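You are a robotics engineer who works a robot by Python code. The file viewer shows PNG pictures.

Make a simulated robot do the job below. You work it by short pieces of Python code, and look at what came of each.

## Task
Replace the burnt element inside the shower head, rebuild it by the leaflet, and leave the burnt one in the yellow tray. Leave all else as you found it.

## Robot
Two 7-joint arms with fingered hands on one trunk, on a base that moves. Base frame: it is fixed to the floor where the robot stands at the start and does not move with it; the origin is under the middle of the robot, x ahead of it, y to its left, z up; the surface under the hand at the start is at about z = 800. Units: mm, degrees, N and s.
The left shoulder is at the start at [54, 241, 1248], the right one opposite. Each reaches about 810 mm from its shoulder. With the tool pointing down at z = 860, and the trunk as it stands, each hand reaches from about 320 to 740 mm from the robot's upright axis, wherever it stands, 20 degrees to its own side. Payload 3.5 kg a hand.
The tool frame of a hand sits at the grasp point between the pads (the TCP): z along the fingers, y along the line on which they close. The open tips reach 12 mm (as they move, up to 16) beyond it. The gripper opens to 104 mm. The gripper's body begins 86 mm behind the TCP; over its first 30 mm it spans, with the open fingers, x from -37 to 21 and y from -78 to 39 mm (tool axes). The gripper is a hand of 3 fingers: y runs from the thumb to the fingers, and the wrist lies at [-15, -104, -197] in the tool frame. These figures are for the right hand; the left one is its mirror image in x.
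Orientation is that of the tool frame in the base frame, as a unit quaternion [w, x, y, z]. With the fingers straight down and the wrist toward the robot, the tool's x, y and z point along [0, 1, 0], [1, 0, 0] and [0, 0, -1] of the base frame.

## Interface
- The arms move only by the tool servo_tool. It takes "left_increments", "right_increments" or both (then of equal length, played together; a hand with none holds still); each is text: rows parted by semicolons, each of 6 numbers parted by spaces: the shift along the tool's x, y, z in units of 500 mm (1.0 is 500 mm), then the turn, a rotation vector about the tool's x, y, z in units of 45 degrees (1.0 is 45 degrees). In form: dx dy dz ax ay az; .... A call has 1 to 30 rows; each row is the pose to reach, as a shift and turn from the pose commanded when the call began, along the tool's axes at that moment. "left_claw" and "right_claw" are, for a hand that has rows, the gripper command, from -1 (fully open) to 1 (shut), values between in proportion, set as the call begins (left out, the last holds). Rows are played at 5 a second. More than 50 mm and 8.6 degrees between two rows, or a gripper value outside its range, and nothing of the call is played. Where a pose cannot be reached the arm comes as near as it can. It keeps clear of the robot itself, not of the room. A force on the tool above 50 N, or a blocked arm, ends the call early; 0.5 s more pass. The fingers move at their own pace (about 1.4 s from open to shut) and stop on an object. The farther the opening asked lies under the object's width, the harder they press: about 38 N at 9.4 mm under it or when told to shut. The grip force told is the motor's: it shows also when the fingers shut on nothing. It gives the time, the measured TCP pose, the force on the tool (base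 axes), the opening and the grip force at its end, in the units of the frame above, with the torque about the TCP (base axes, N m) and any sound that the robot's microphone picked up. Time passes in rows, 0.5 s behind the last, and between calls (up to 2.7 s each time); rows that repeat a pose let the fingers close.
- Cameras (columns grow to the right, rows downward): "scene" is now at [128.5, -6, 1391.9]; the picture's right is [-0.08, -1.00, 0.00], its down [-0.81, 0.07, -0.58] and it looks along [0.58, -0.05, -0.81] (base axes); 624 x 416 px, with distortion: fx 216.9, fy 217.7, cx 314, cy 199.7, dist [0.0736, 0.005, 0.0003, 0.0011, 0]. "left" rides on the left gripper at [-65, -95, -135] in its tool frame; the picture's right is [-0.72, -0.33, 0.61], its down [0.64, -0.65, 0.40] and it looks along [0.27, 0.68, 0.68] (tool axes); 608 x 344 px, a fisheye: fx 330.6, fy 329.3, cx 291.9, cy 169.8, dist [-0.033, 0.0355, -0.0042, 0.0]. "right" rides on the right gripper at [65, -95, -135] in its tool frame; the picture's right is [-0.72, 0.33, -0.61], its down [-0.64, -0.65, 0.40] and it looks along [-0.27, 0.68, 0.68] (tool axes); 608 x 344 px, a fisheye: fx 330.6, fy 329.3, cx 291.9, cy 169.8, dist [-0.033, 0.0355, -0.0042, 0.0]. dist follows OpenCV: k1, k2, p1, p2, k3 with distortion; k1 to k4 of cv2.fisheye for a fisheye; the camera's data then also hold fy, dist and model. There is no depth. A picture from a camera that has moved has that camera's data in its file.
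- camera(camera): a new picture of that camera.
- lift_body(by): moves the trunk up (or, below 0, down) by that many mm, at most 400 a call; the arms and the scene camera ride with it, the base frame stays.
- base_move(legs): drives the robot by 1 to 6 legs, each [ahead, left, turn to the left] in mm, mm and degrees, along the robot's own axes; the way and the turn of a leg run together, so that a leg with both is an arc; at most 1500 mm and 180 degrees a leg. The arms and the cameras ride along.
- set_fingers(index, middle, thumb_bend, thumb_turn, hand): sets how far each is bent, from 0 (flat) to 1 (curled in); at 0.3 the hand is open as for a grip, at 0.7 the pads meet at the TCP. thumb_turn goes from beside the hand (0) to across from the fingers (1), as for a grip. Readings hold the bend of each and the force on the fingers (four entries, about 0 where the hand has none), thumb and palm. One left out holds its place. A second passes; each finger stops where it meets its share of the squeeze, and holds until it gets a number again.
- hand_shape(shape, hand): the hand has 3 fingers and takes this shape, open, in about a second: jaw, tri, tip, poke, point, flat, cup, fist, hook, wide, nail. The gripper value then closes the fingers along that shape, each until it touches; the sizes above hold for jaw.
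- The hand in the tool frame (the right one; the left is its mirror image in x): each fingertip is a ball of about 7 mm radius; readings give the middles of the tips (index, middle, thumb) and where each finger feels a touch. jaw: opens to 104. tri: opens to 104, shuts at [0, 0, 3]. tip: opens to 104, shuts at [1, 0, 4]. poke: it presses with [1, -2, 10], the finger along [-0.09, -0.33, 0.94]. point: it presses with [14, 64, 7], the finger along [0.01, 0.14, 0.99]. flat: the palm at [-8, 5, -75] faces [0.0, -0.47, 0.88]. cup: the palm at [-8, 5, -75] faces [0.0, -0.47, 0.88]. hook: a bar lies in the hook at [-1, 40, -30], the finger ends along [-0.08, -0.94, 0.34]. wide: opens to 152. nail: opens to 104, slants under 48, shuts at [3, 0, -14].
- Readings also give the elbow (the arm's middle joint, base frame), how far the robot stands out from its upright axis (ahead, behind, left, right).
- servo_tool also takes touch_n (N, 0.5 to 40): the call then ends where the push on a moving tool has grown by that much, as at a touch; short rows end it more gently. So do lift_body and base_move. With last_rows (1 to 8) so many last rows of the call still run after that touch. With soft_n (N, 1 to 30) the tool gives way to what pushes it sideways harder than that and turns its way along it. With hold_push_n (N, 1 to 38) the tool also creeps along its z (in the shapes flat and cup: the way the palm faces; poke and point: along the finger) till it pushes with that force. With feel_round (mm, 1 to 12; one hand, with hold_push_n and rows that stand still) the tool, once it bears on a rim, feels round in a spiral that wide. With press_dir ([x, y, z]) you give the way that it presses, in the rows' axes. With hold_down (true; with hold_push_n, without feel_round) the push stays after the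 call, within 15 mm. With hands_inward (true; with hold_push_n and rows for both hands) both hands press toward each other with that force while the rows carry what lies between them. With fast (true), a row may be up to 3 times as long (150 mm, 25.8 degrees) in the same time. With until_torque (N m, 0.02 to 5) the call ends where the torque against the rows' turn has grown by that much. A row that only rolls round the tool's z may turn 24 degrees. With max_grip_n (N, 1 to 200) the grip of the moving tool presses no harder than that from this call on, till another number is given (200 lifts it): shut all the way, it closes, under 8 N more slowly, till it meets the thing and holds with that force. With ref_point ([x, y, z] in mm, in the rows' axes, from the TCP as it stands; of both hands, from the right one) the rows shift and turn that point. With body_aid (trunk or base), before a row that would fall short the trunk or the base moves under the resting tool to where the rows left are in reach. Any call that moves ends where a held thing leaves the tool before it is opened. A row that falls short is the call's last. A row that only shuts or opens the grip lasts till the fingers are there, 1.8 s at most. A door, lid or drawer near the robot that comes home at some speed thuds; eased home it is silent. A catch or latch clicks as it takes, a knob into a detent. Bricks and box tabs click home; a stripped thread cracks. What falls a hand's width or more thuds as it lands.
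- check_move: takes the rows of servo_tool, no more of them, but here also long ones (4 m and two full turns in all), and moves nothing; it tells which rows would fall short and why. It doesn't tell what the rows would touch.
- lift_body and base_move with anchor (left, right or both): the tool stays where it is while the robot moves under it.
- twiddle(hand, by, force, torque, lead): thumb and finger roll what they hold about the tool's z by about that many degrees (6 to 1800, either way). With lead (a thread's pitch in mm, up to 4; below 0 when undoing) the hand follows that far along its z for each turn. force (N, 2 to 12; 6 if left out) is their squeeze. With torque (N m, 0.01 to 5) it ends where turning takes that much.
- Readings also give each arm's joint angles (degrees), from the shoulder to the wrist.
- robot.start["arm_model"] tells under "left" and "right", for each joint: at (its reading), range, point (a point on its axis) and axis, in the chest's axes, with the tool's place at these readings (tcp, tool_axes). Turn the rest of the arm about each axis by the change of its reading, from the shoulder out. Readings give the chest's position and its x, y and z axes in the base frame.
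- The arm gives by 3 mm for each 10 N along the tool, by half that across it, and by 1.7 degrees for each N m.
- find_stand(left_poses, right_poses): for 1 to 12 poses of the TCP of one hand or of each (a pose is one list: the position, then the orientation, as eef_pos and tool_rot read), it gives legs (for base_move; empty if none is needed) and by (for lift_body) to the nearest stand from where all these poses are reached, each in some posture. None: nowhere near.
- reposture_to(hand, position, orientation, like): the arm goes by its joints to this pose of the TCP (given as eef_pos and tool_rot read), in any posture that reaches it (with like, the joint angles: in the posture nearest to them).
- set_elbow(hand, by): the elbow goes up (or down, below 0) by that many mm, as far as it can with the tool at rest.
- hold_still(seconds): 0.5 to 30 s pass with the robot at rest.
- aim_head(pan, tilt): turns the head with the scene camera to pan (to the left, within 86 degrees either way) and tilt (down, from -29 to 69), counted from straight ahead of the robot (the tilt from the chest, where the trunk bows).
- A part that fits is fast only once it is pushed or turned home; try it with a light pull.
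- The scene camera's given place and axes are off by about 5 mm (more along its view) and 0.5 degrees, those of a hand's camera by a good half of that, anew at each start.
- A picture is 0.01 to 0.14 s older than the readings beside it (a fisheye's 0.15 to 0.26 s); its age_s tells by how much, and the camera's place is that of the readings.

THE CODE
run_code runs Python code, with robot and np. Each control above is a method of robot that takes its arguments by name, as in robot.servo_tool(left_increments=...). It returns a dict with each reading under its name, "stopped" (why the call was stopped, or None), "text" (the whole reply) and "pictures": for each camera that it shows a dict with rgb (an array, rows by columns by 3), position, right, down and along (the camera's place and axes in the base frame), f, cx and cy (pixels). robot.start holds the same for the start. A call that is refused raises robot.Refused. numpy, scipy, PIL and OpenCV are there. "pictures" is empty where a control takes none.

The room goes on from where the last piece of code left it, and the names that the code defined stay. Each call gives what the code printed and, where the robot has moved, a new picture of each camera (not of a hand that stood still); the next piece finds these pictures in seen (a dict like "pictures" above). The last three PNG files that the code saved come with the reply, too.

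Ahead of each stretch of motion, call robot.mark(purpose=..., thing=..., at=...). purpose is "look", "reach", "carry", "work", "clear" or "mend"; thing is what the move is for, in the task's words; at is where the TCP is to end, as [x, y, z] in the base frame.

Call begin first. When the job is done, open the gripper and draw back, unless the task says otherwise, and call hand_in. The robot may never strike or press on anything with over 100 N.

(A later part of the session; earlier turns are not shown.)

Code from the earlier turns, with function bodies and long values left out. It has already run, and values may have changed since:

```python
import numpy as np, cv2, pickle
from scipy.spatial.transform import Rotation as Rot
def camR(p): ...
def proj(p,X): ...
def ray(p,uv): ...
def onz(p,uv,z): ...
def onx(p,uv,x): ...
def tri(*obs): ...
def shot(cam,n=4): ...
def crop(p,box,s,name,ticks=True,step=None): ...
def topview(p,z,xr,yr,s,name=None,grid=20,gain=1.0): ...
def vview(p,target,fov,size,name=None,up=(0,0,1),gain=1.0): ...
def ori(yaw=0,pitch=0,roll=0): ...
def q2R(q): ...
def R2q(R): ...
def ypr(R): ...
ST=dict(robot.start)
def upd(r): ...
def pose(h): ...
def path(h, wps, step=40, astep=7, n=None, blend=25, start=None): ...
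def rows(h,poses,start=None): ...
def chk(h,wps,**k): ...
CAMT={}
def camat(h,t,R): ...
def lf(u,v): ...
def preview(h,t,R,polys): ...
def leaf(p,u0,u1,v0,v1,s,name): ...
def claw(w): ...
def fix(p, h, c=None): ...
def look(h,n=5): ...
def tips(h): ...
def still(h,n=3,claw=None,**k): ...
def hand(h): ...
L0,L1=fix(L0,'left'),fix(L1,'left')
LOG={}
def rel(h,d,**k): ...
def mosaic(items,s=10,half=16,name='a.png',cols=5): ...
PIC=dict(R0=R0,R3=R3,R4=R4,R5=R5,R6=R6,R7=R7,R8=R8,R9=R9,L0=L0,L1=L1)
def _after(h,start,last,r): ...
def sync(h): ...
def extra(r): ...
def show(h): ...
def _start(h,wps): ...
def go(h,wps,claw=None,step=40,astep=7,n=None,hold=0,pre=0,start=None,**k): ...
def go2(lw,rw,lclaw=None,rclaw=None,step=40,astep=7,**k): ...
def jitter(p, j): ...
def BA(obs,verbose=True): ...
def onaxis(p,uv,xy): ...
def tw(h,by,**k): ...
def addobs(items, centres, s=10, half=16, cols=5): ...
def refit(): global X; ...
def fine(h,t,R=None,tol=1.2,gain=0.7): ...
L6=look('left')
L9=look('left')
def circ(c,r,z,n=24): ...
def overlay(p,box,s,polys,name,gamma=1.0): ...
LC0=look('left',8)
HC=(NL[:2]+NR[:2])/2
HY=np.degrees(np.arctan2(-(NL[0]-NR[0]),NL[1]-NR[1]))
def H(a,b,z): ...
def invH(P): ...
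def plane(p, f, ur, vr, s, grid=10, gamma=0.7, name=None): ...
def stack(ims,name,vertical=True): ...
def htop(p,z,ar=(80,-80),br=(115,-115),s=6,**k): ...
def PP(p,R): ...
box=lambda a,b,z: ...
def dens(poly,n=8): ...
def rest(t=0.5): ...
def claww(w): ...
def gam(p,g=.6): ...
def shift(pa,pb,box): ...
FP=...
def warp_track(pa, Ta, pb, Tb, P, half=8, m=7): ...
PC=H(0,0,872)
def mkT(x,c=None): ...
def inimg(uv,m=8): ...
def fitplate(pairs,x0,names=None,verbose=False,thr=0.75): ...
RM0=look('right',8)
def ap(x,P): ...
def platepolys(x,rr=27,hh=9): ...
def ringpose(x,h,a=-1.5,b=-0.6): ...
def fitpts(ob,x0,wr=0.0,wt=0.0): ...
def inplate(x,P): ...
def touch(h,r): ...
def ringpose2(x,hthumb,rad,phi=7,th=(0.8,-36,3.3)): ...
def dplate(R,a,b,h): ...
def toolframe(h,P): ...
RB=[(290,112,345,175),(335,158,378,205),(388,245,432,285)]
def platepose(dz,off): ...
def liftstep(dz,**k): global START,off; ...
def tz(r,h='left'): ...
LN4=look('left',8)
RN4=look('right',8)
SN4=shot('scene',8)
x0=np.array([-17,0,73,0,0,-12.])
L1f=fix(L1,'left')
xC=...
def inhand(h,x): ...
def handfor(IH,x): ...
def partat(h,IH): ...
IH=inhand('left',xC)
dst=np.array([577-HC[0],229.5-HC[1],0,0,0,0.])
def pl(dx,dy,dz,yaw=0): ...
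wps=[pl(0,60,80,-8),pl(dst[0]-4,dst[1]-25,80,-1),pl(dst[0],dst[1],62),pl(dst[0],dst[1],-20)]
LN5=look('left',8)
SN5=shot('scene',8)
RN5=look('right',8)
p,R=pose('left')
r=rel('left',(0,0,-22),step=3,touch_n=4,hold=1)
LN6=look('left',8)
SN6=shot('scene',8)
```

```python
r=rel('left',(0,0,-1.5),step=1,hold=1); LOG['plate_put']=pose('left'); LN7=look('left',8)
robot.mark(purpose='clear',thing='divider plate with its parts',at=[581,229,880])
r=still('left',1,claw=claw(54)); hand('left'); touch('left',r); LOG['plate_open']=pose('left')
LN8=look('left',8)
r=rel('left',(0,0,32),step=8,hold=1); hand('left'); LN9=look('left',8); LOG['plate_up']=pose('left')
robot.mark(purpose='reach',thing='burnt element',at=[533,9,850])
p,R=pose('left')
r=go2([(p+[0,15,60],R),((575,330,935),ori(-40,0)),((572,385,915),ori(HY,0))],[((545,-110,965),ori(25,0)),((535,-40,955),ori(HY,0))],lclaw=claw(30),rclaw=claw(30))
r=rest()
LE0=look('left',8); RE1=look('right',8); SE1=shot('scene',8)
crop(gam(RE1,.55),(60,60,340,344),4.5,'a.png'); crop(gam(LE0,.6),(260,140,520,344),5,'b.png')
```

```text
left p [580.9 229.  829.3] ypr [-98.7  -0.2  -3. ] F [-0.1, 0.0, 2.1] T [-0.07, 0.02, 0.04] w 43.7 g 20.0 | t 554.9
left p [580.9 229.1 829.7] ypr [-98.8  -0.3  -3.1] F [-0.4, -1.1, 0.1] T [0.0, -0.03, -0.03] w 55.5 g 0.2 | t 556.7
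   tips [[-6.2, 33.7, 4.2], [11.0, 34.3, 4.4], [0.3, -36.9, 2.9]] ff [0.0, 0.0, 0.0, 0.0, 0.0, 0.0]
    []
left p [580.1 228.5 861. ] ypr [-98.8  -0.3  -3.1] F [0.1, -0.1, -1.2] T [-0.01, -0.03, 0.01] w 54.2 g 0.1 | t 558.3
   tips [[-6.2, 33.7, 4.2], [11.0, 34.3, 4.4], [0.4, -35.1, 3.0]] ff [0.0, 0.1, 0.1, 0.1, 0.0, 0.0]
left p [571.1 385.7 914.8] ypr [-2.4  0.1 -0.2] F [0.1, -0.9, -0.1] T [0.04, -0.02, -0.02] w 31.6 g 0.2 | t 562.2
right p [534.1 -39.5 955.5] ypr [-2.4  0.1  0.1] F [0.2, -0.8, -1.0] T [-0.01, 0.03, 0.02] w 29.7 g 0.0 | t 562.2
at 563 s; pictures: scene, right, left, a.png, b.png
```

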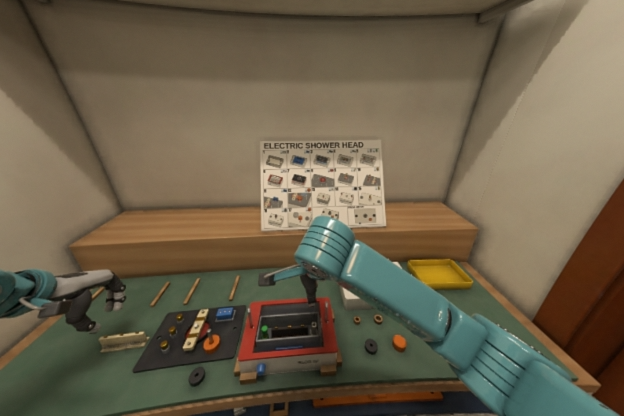

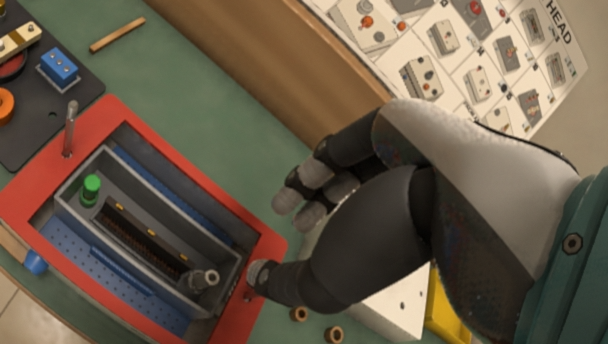

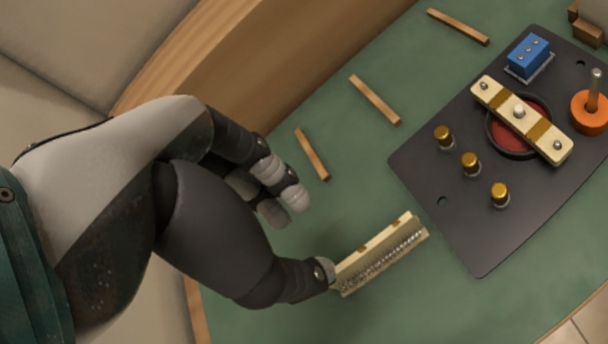

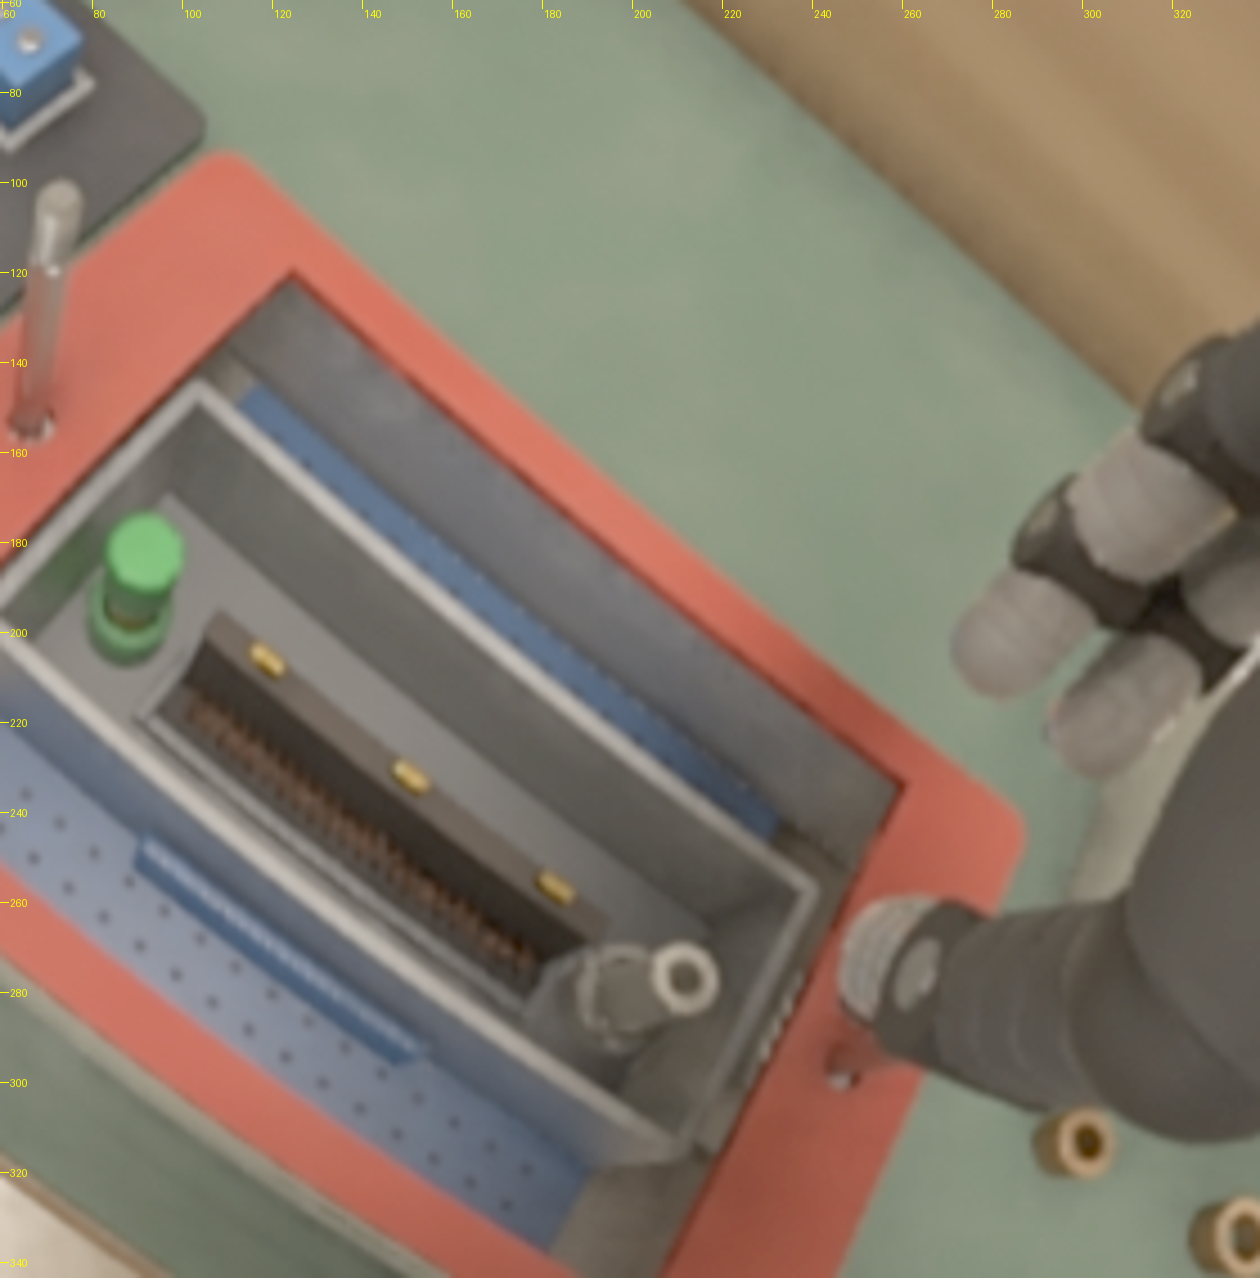

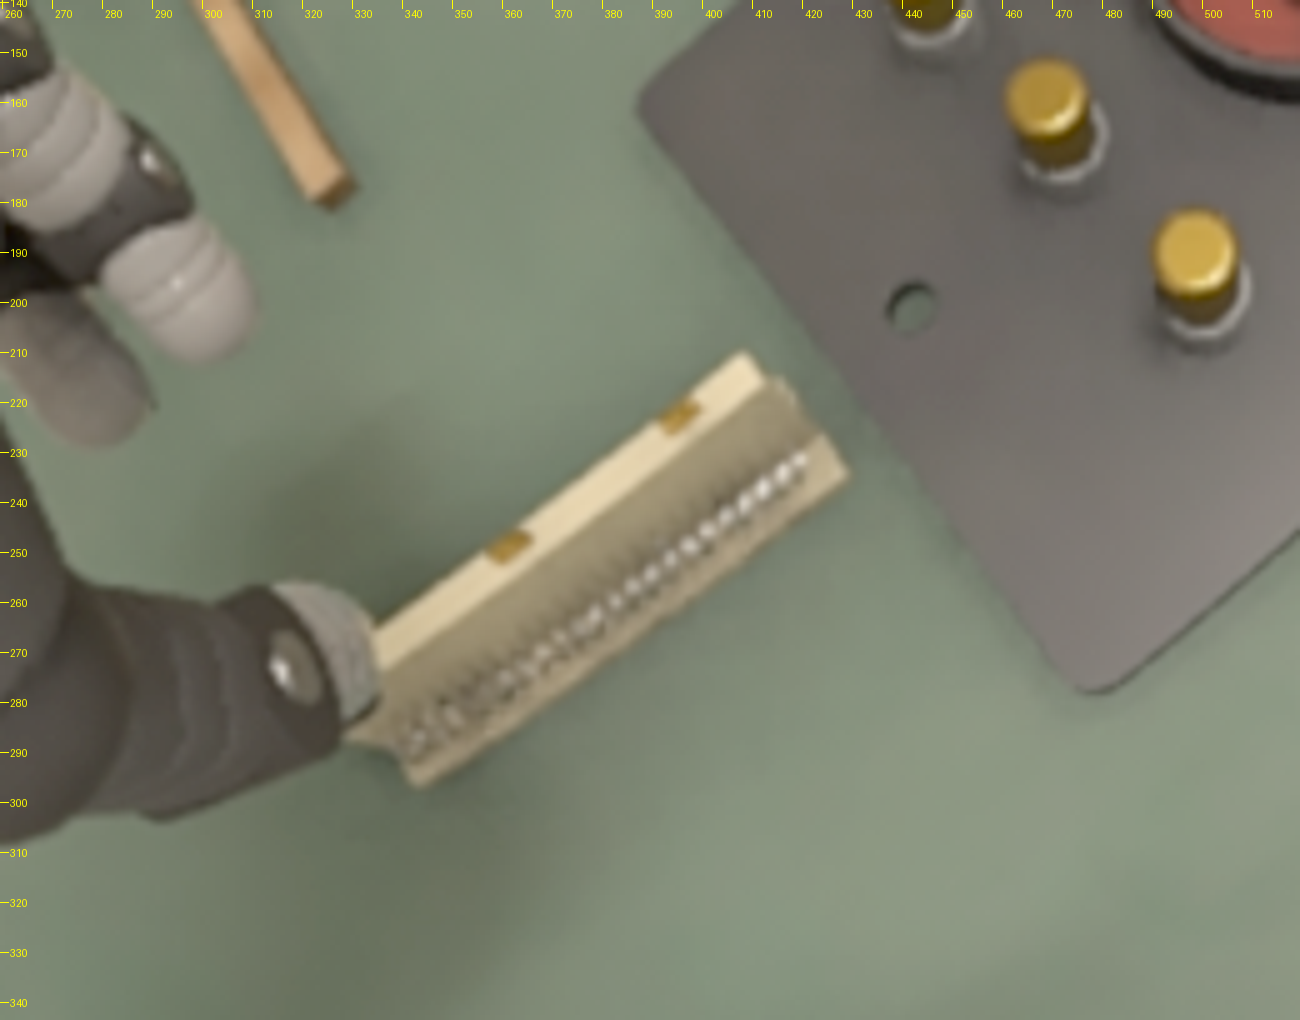

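```python
pts=dict(tabL=((133.5,51.5),(118.8,206)),tabM=((132.8,74.7),(150.8,231.8)),tabR=((132.8,100.5),(182.8,256.5)),green=((134,33.5),(91.7,182)),tube=((133.7,127),(211.5,276.8)),cFL=((160.5,26.3),(103.5,143.5)),gFL=((183.3,27.5),(124.5,119.5)),gFR=((196.3,143),(260.5,233.5)),studL=((None),(72.5,104)))
E={}
for n,(a,b) in pts.items():
    if a: E[n],e=tri((RN5,a),(RE1,b)); print(n,invH(E[n]),e)
print('stud L top',invH(onz(RE1,(72.5,104),927.5)),'stud R top',invH(onz(RN5,(161.3,110.5),927.5)))
for n,a,b in (('tabR',(395,222.7),(416,143.5)),('tabM',(361.3,248.5),(393.3,161.7)),('topR',(408.3,209.5),(425,135.7)),('footR',(429.5,234),(439,156))):
    X_,e=tri((LE0,a),(L1f,b)); print(n,X_,e)
stack([htop(RE1,858,ar=(45,-45),br=(85,-85),s=7,gamma=.5),htop(RN5,858,ar=(45,-45),br=(85,-85),s=7,gamma=.5)],'a.png')
stack([htop(RE1,826,ar=(45,-45),br=(85,-85),s=7,gamma=.5),htop(RN5,826,ar=(45,-45),br=(85,-85),s=7,gamma=.5)],'b.png')
```

```text
tabL [  0.3  31.5 855.8] [1.5 1.5]
tabM [  0.3   1.  856.2] [1.7 1.7]
tabR [  0.1 -29.1 856.6] [1.6 1.6]
green [  0.4  58.8 854.9] [1.8 1.8]
tube [  0.4 -56.5 856.5] [1.5 1.5]
cFL [ 28.3  71.8 861. ] [1.5 1.5]
gFL [ 54.1  73.  865.8] [1.7 1.7]
gFR [ 54.3 -72.9 866. ] [1.6 1.6]
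stud L top [  0.3  86.  927.5] stud R top [ -1.7 -86.5 927.5]
tabR [581.1 350.2 840.2] [0.9 0.9]
tabM [582.5 380.7 840.1] [0.8 0.8]
topR [584.  337.2 836.4] [0.7 0.7]
footR [569.1 337.8 810.8] [1. 1.]
at 563 s; pictures: a.png, b.png
```

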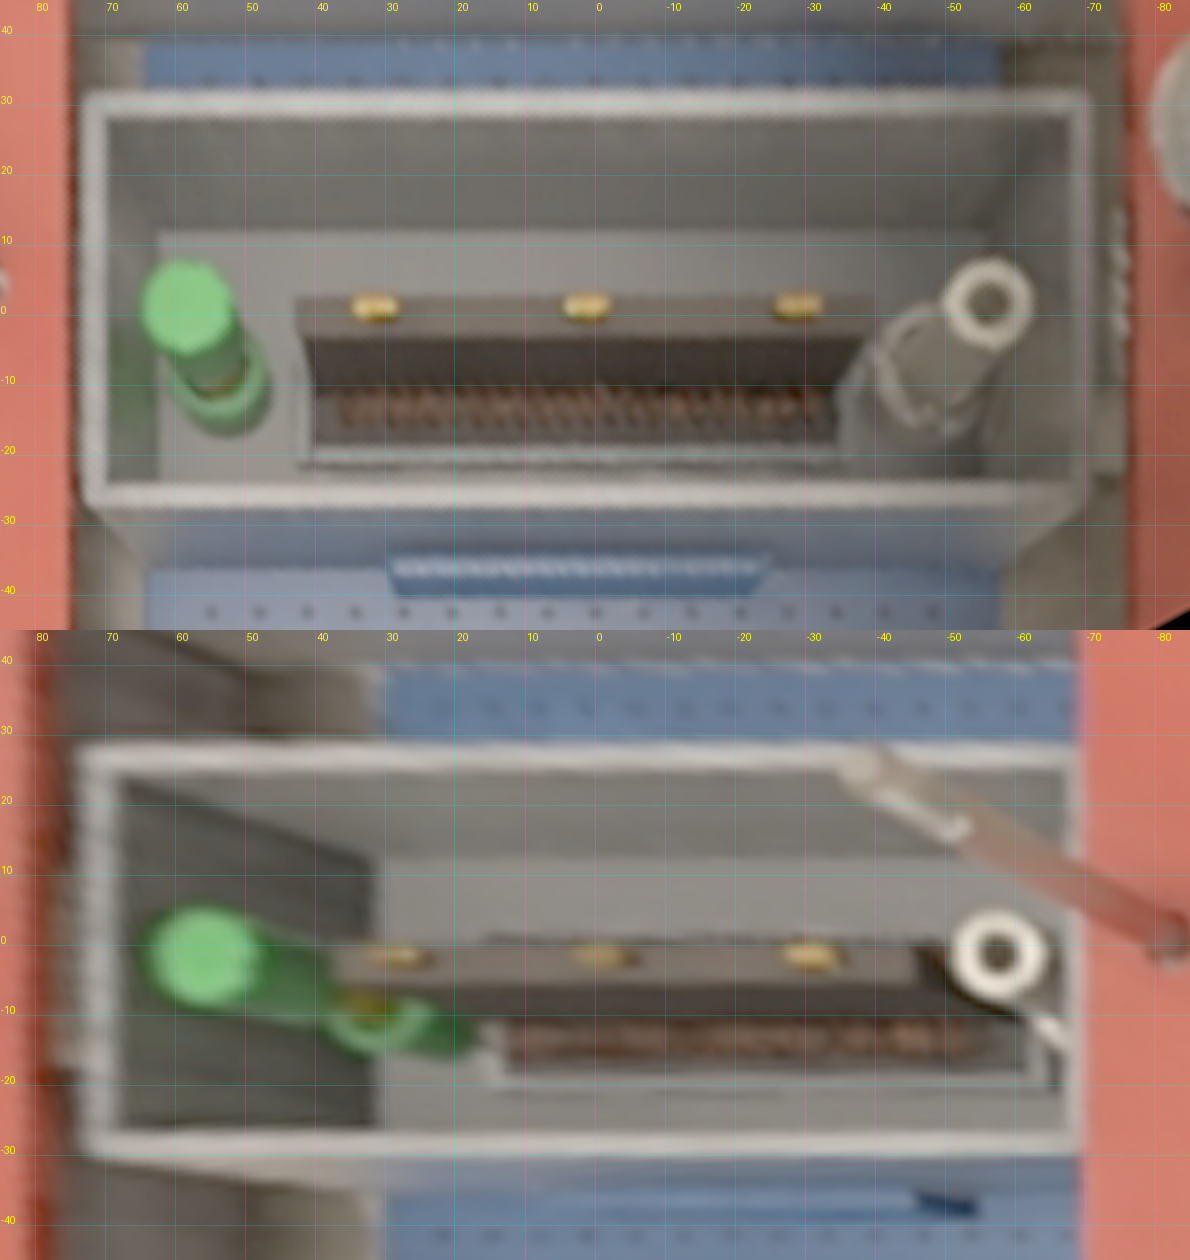

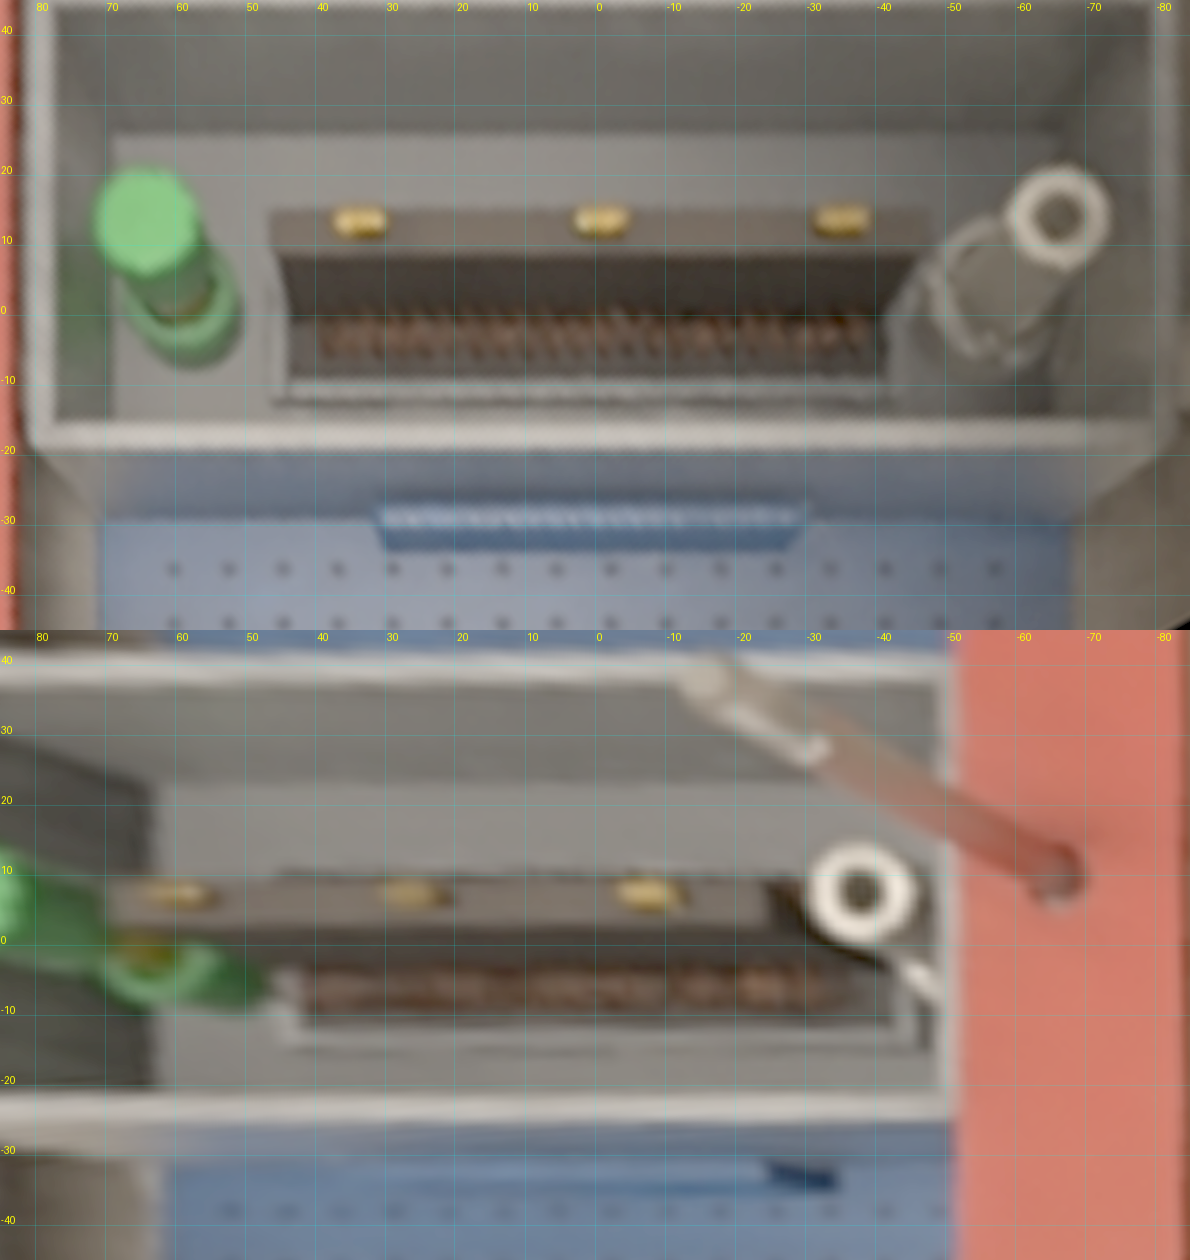

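```python
CT=fix(CAMT['right'],'right')
def fingerview(p,x,**k):
    c=dict(CT,rgb=p['rgb']); return plane(c,lambda U,V:np.stack([0*U+x,U,V],-1),(-50,55),(-60,20),7,gamma=.55,**k)
stack([fingerview(RE1,14),fingerview(RE1,8.5)],'a.png',False)
stack([fingerview(PIC['R5'],14),fingerview(PIC['R5'],8.5)],'b.png',False)
im=plane(fix(RM0,'right'),lambda U,V:H(U,-14,V),(-45,55),(975,915),12,gamma=.55,name='c.png')
print(ST['right_fingertips'],ST['right_bend'])
```

```text
[[6.7, 22.0, 3.7], [-11.0, 22.0, 4.1], [-0.2, -22.5, 3.5]] [0.58, 0.59, 0.58, 1.0]
at 563 s; pictures: a.png, b.png, c.png
```

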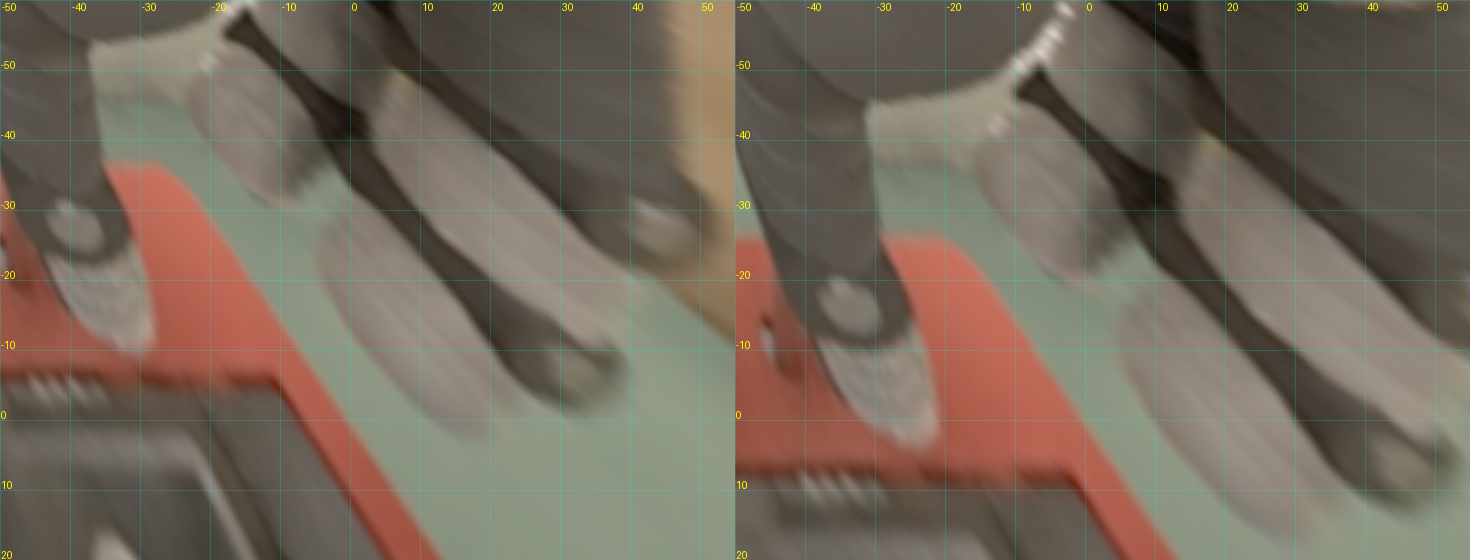

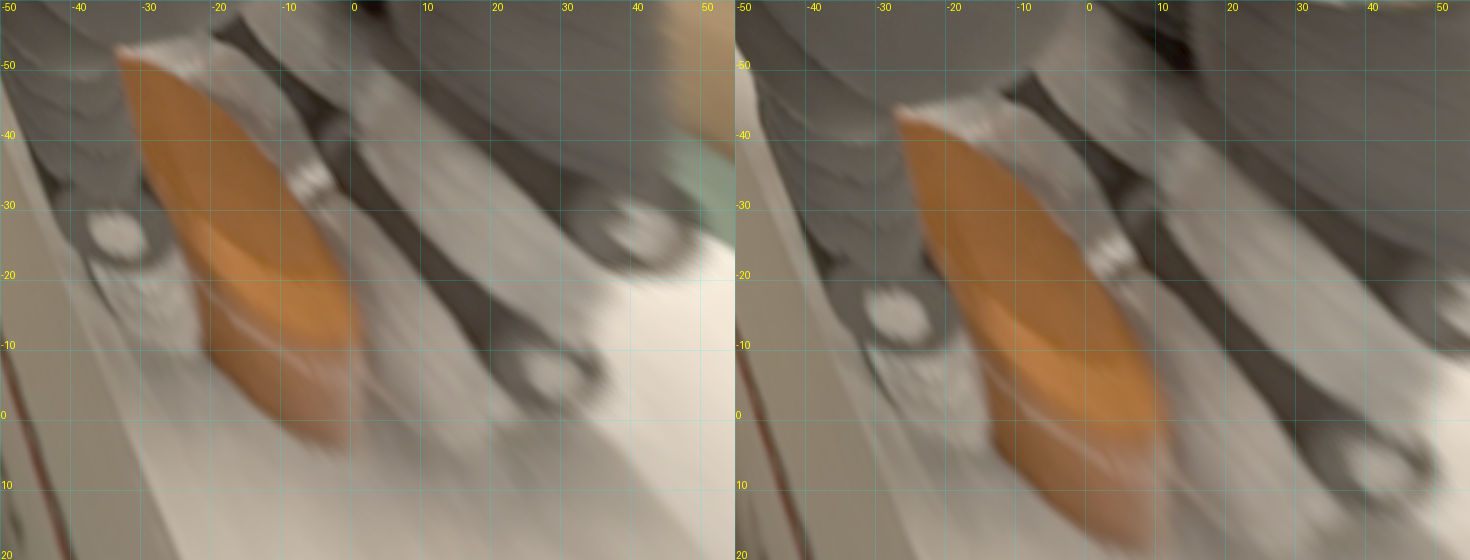

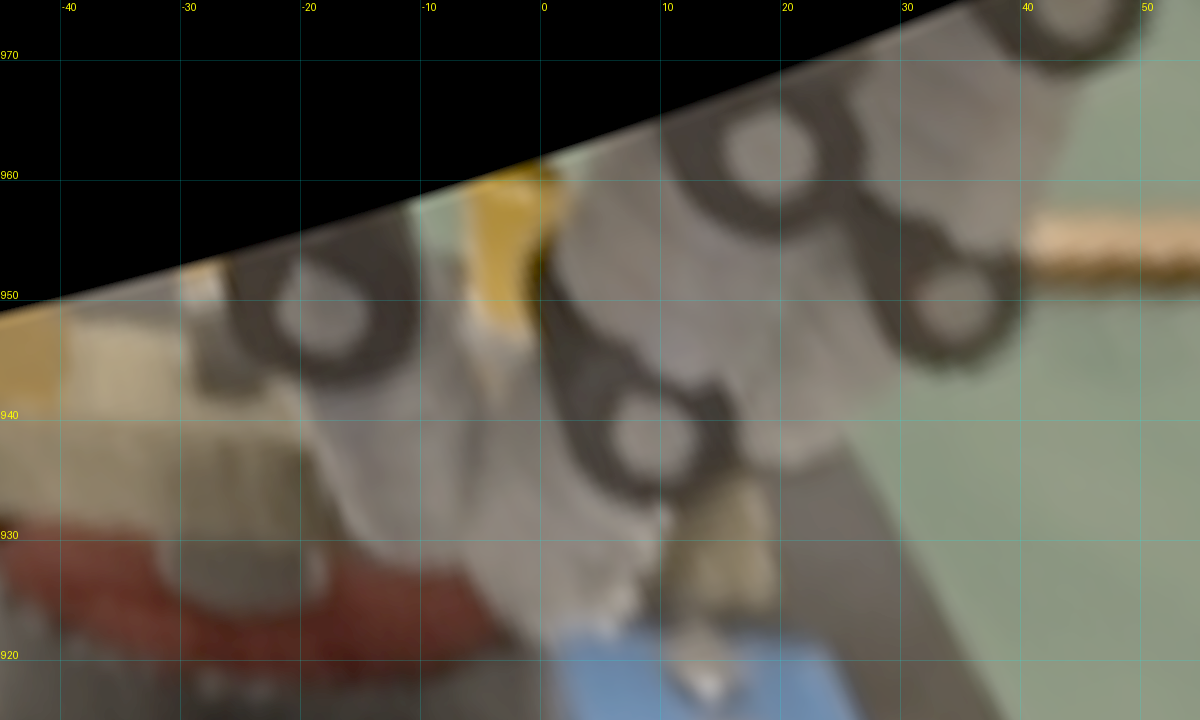

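```python
RE_=ori(HY,5)
r=go('right',[(H(0,-5,935),ori(HY,3)),(H(0,2,882),RE_)],claw=claw(13),step=22,hold=2); hand('right')
r=rest()
RE2=look('right',8); print(np.array([invH(t) for t in tips('right')]))
crop(gam(RE2,.5),(140,110,380,344),5,'a.png')
htop(RE2,853,ar=(45,-45),br=(85,-85),s=8,gamma=.5,name='b.png')
```

```text
right p [534.7  12.  880.9] ypr [-1.9  5.  -0.3] F [0.7, -0.2, -0.3] T [-0.01, 0.0, 0.01] w 13.6 g 0.2 | t 564.4
   tips [[5.6, 14.8, 4.4], [-10.2, 13.9, 3.4], [-0.2, -14.1, 2.8]] ff [0.0, 0.0, 0.0, 0.0, 0.1, 0.1]
[[ 16.6   8.6 877.9]
 [ 15.7  -7.2 878.9]
 [-12.3   2.6 877.1]]
at 565 s; pictures: scene, right, a.png, b.png
```

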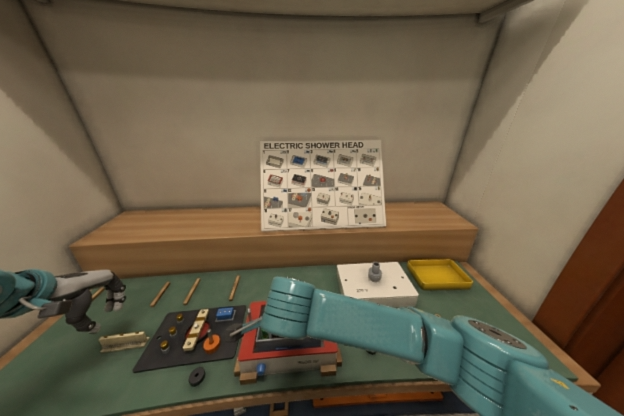

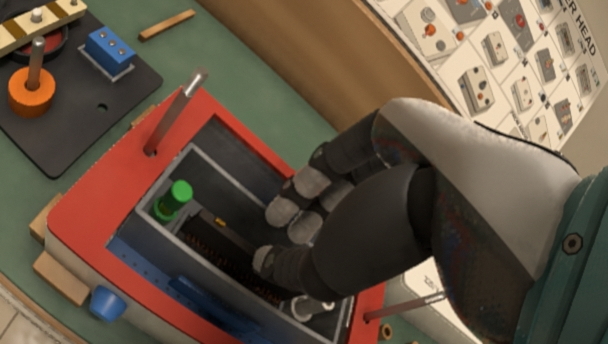

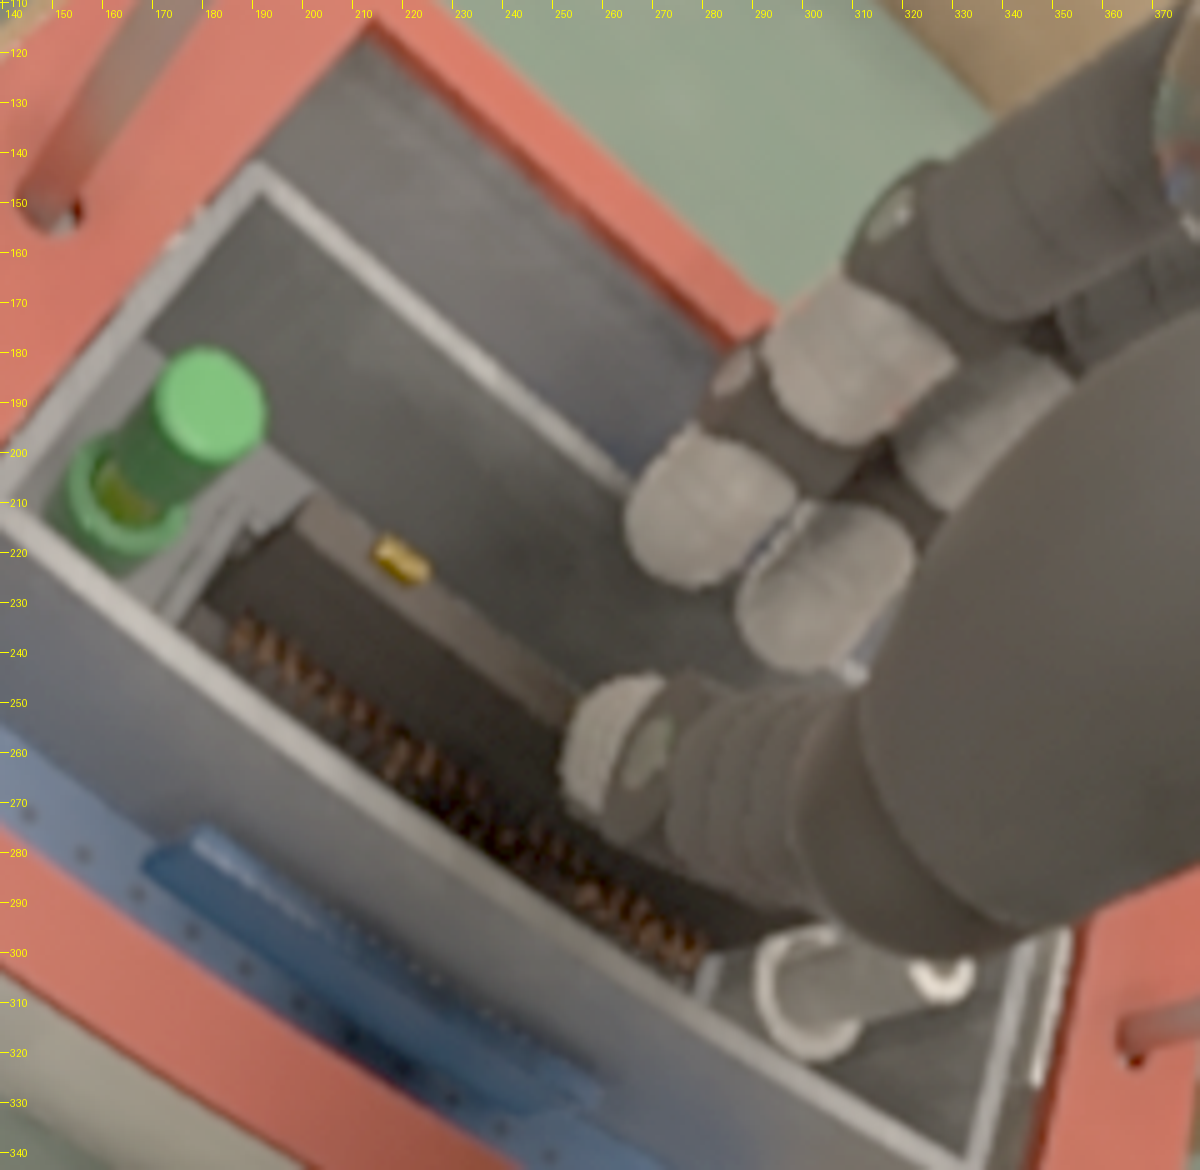

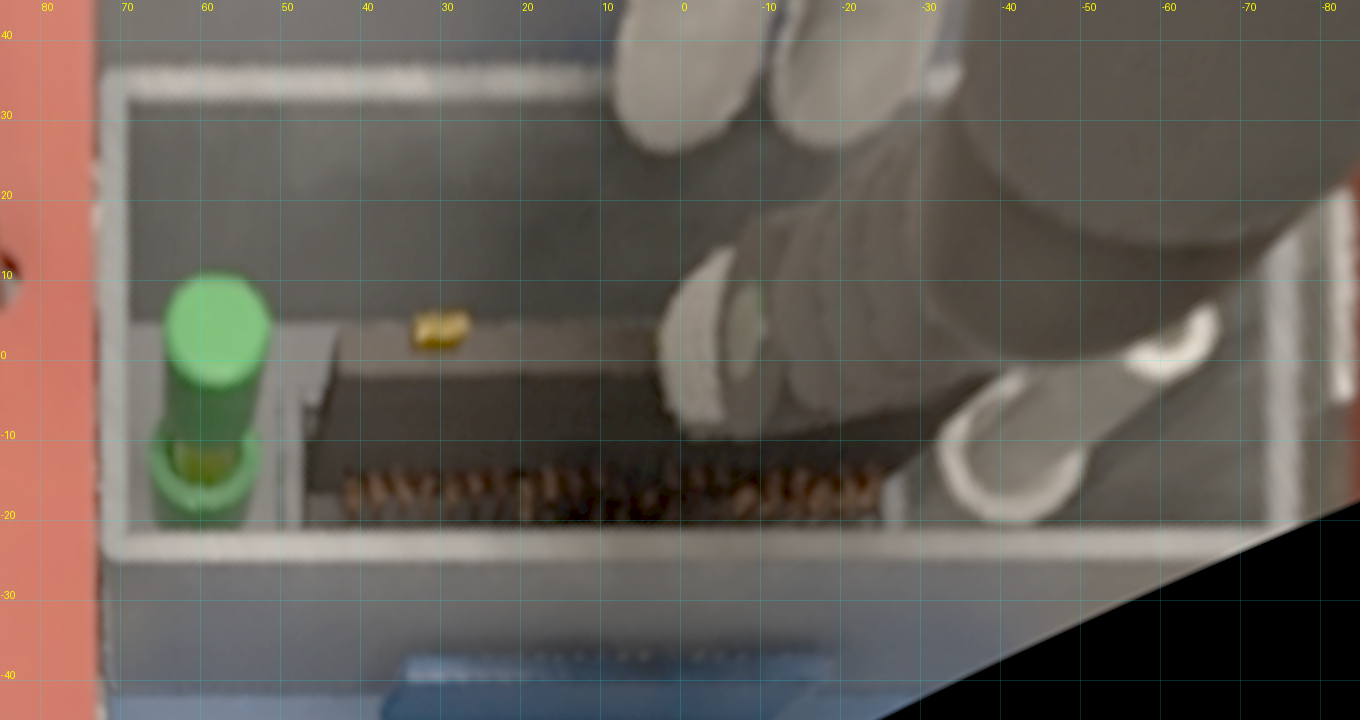

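```python
p,R=pose('right')
d=H(-1.5,-0.5,0)-H(0,0,0)
r=go('right',[(p+d+[0,0,-12],RE_),(p+d+[0,0,-28],RE_)],claw=claw(10),step=3.5,touch_n=3,hold=1); hand('right'); touch('right',r)
print(np.array([invH(t) for t in tips('right')]))
RE3=look('right',8); crop(gam(RE3,.5),(170,120,380,330),5,'a.png')
```

```text
right p [530.4   9.1 860.9] ypr [-2.4  5.1  0.2] F [0.2, 0.6, 0.7] T [-0.03, -0.01, 0.02] w 10.5 g 0.0 | t 567.3
   >> stopped in row 9 (right hand): the force on the tool changed by as much as was asked; the commanded pose now lies on the row's line, as far along as the tool got
   tips [[5.4, 12.7, 3.7], [-11.1, 11.6, 4.0], [0.3, -13.0, 3.2]] ff [0.0, 0.4, 0.0, 0.0, 0.4, 0.1]
    ['right_touch: [-, [-11.3, 27.8, 1.7], [0.0, -23.6, -2.0]]']
[[ 10.3   5.5 858.4]
 [  9.2 -11.  857.9]
 [-15.3   0.4 856.6]]
at 567 s; pictures: scene, right, a.png
```

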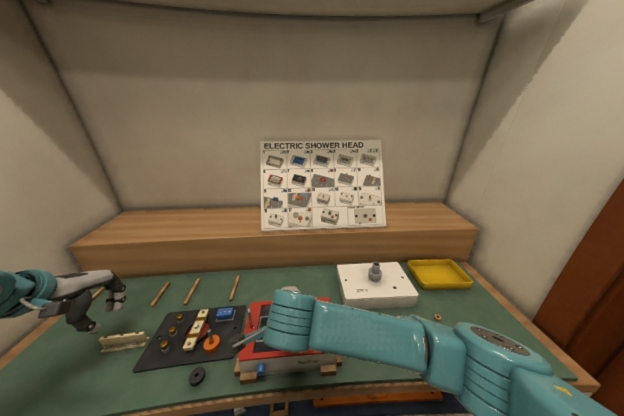

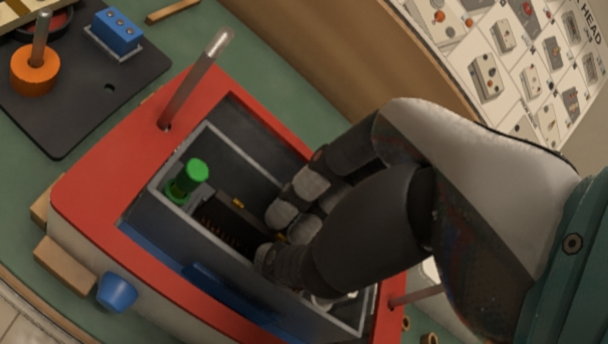

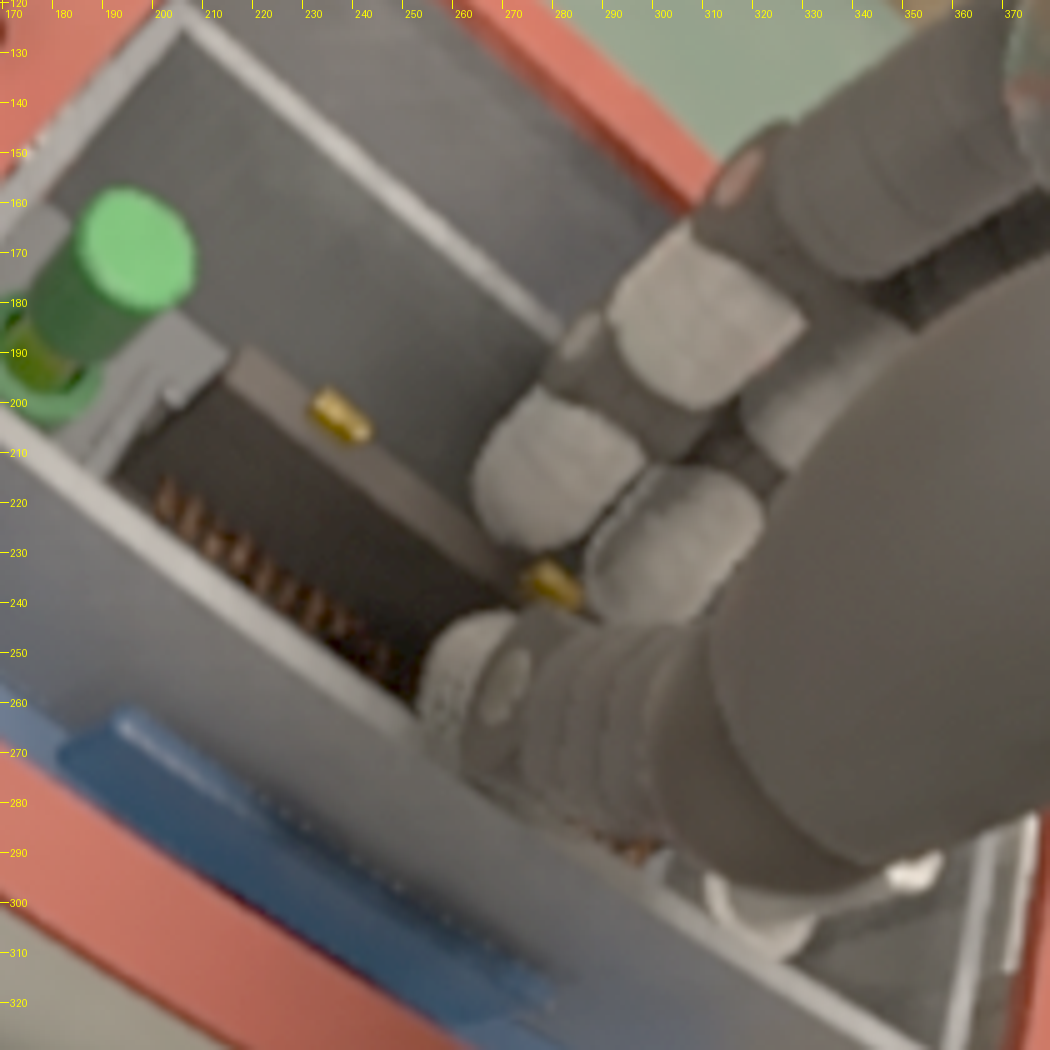

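```python
robot.mark(purpose='reach',thing='new element',at=[580,381,836])
r=upd(robot.set_fingers(hand='left',index=0.52,middle=0.52,thumb_bend=0.78)); show('left'); hand('left'); print(ST['left_bend']); extra(r)
r=rest(); hand('left'); print(ST['left_bend'])
LF1=look('left',8); CTL=fix(CAMT['left'],'left')
def fingerviewL(p,x,**k):
    c=dict(CTL,rgb=p['rgb']); return plane(c,lambda U,V:np.stack([0*U+x,U,V],-1),(-50,55),(-60,20),7,gamma=.55,**k)
stack([fingerviewL(LF1,-14),fingerviewL(LF1,-8.5)],'a.png',False)
```

```text
left p [571.2 385.7 914.8] ypr [-2.4  0.1 -0.2] F [-0.2, -0.4, 0.9] T [-0.01, 0.02, 0.05] w 11.2 g 0.1 | t 568.2
   tips [[-6.0, 31.2, 3.8], [11.0, 30.1, 4.1], [-3.3, 5.2, -3.5]] ff [0.0, 0.1, 0.0, 0.0, 0.0, 0.1]
[0.52, 0.52, 0.77, 1.0]
   tips [[-6.0, 31.2, 3.8], [11.0, 30.1, 4.1], [-3.7, 7.6, -3.1]] ff [0.0, 0.0, 0.0, 0.0, 0.0, 0.0]
[0.52, 0.52, 0.78, 1.0]
at 569 s; pictures: scene, left, a.png
```

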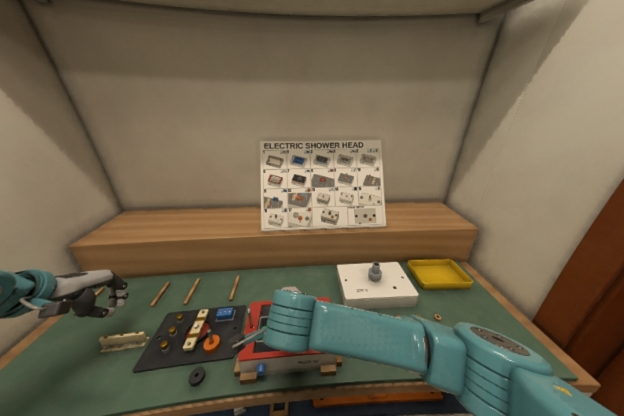

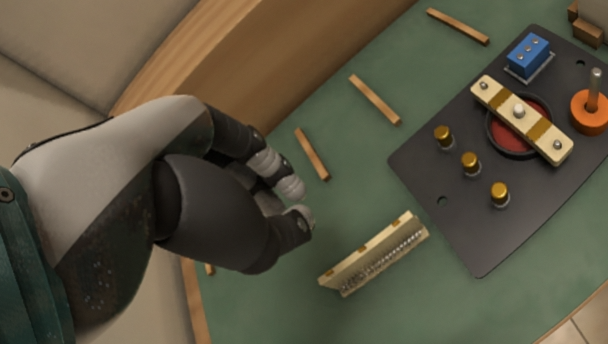

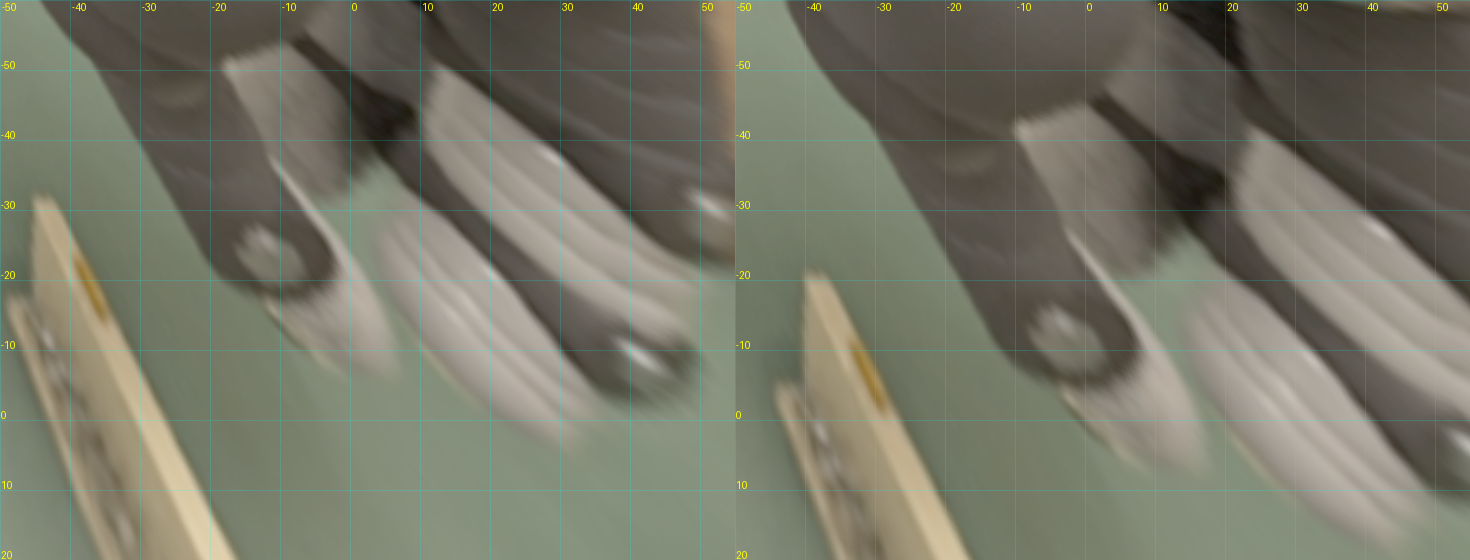

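```python
robot.mark(purpose='reach',thing='burnt element',at=[528,10,857])
p,R=pose('right'); RIM=p+R@np.array([0,2.1,-0.15]); print('rim middle',invH(RIM))
FIN=H(invH(RIM)[0],2.0,RIM[2]-6)
RE_=ori(HY,9); PCN=np.array([0,5,3.0])
def pinchpose(dz,F=None): return ((FIN if F is None else F)+[0,0,dz]-RE_@PCN,RE_)
r=go('right',[(p+[0,0,7],R),pinchpose(11)],step=5,astep=3)
r=upd(robot.set_fingers(hand='right',index=0.635,middle=0.635,thumb_bend=0.712)); hand('right'); print(ST['right_bend'])
r=go('right',[pinchpose(5),pinchpose(-5)],step=2,touch_n=6,hold=2); hand('right'); touch('right',r)
print(np.array([invH(t) for t in tips('right')]),FIN[2])
RE4=look('right',8); crop(gam(RE4,.5),(170,120,380,330),5,'a.png')
```

```text
rim middle [ -0.7   2.8 861.4]
right p [527.7  11.6 869. ] ypr [-2.5  9.6  0. ] F [-0.2, 1.2, 0.2] T [-0.01, 0.0, -0.02] w 10.6 g 0.1 | t 570.1
   tips [[5.6, 15.6, 4.2], [-10.7, 16.3, 3.2], [1.5, -5.3, 2.2]] ff [0.0, 0.1, 0.1, 0.0, 0.1, 0.1]
[0.63, 0.63, 0.72, 1.0]
right p [526.7   9.7 858.3] ypr [-2.4  8.9  0. ] F [-0.2, 0.0, 2.0] T [-0.02, -0.03, 0.01] w 7.6 g 1.2 | t 573.5
   >> stopped in row 10 (right hand): the force on the tool changed by as much as was asked; the commanded pose now lies on the row's line, as far along as the tool got
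   tips [[5.6, 15.6, 4.2], [-10.7, 16.3, 5.2], [1.5, -5.3, 2.2]] ff [0.1, 1.9, 0.1, 0.1, 0.1, 0.0]
    ['right_touch: [-, [-11.3, 31.3, 1.4], -]']
[[  9.7   6.1 856.6]
 [ 10.5 -10.2 855.7]
 [-11.3   2.  855.3]] 855.4302752637894
at 574 s; pictures: scene, right, a.png
```

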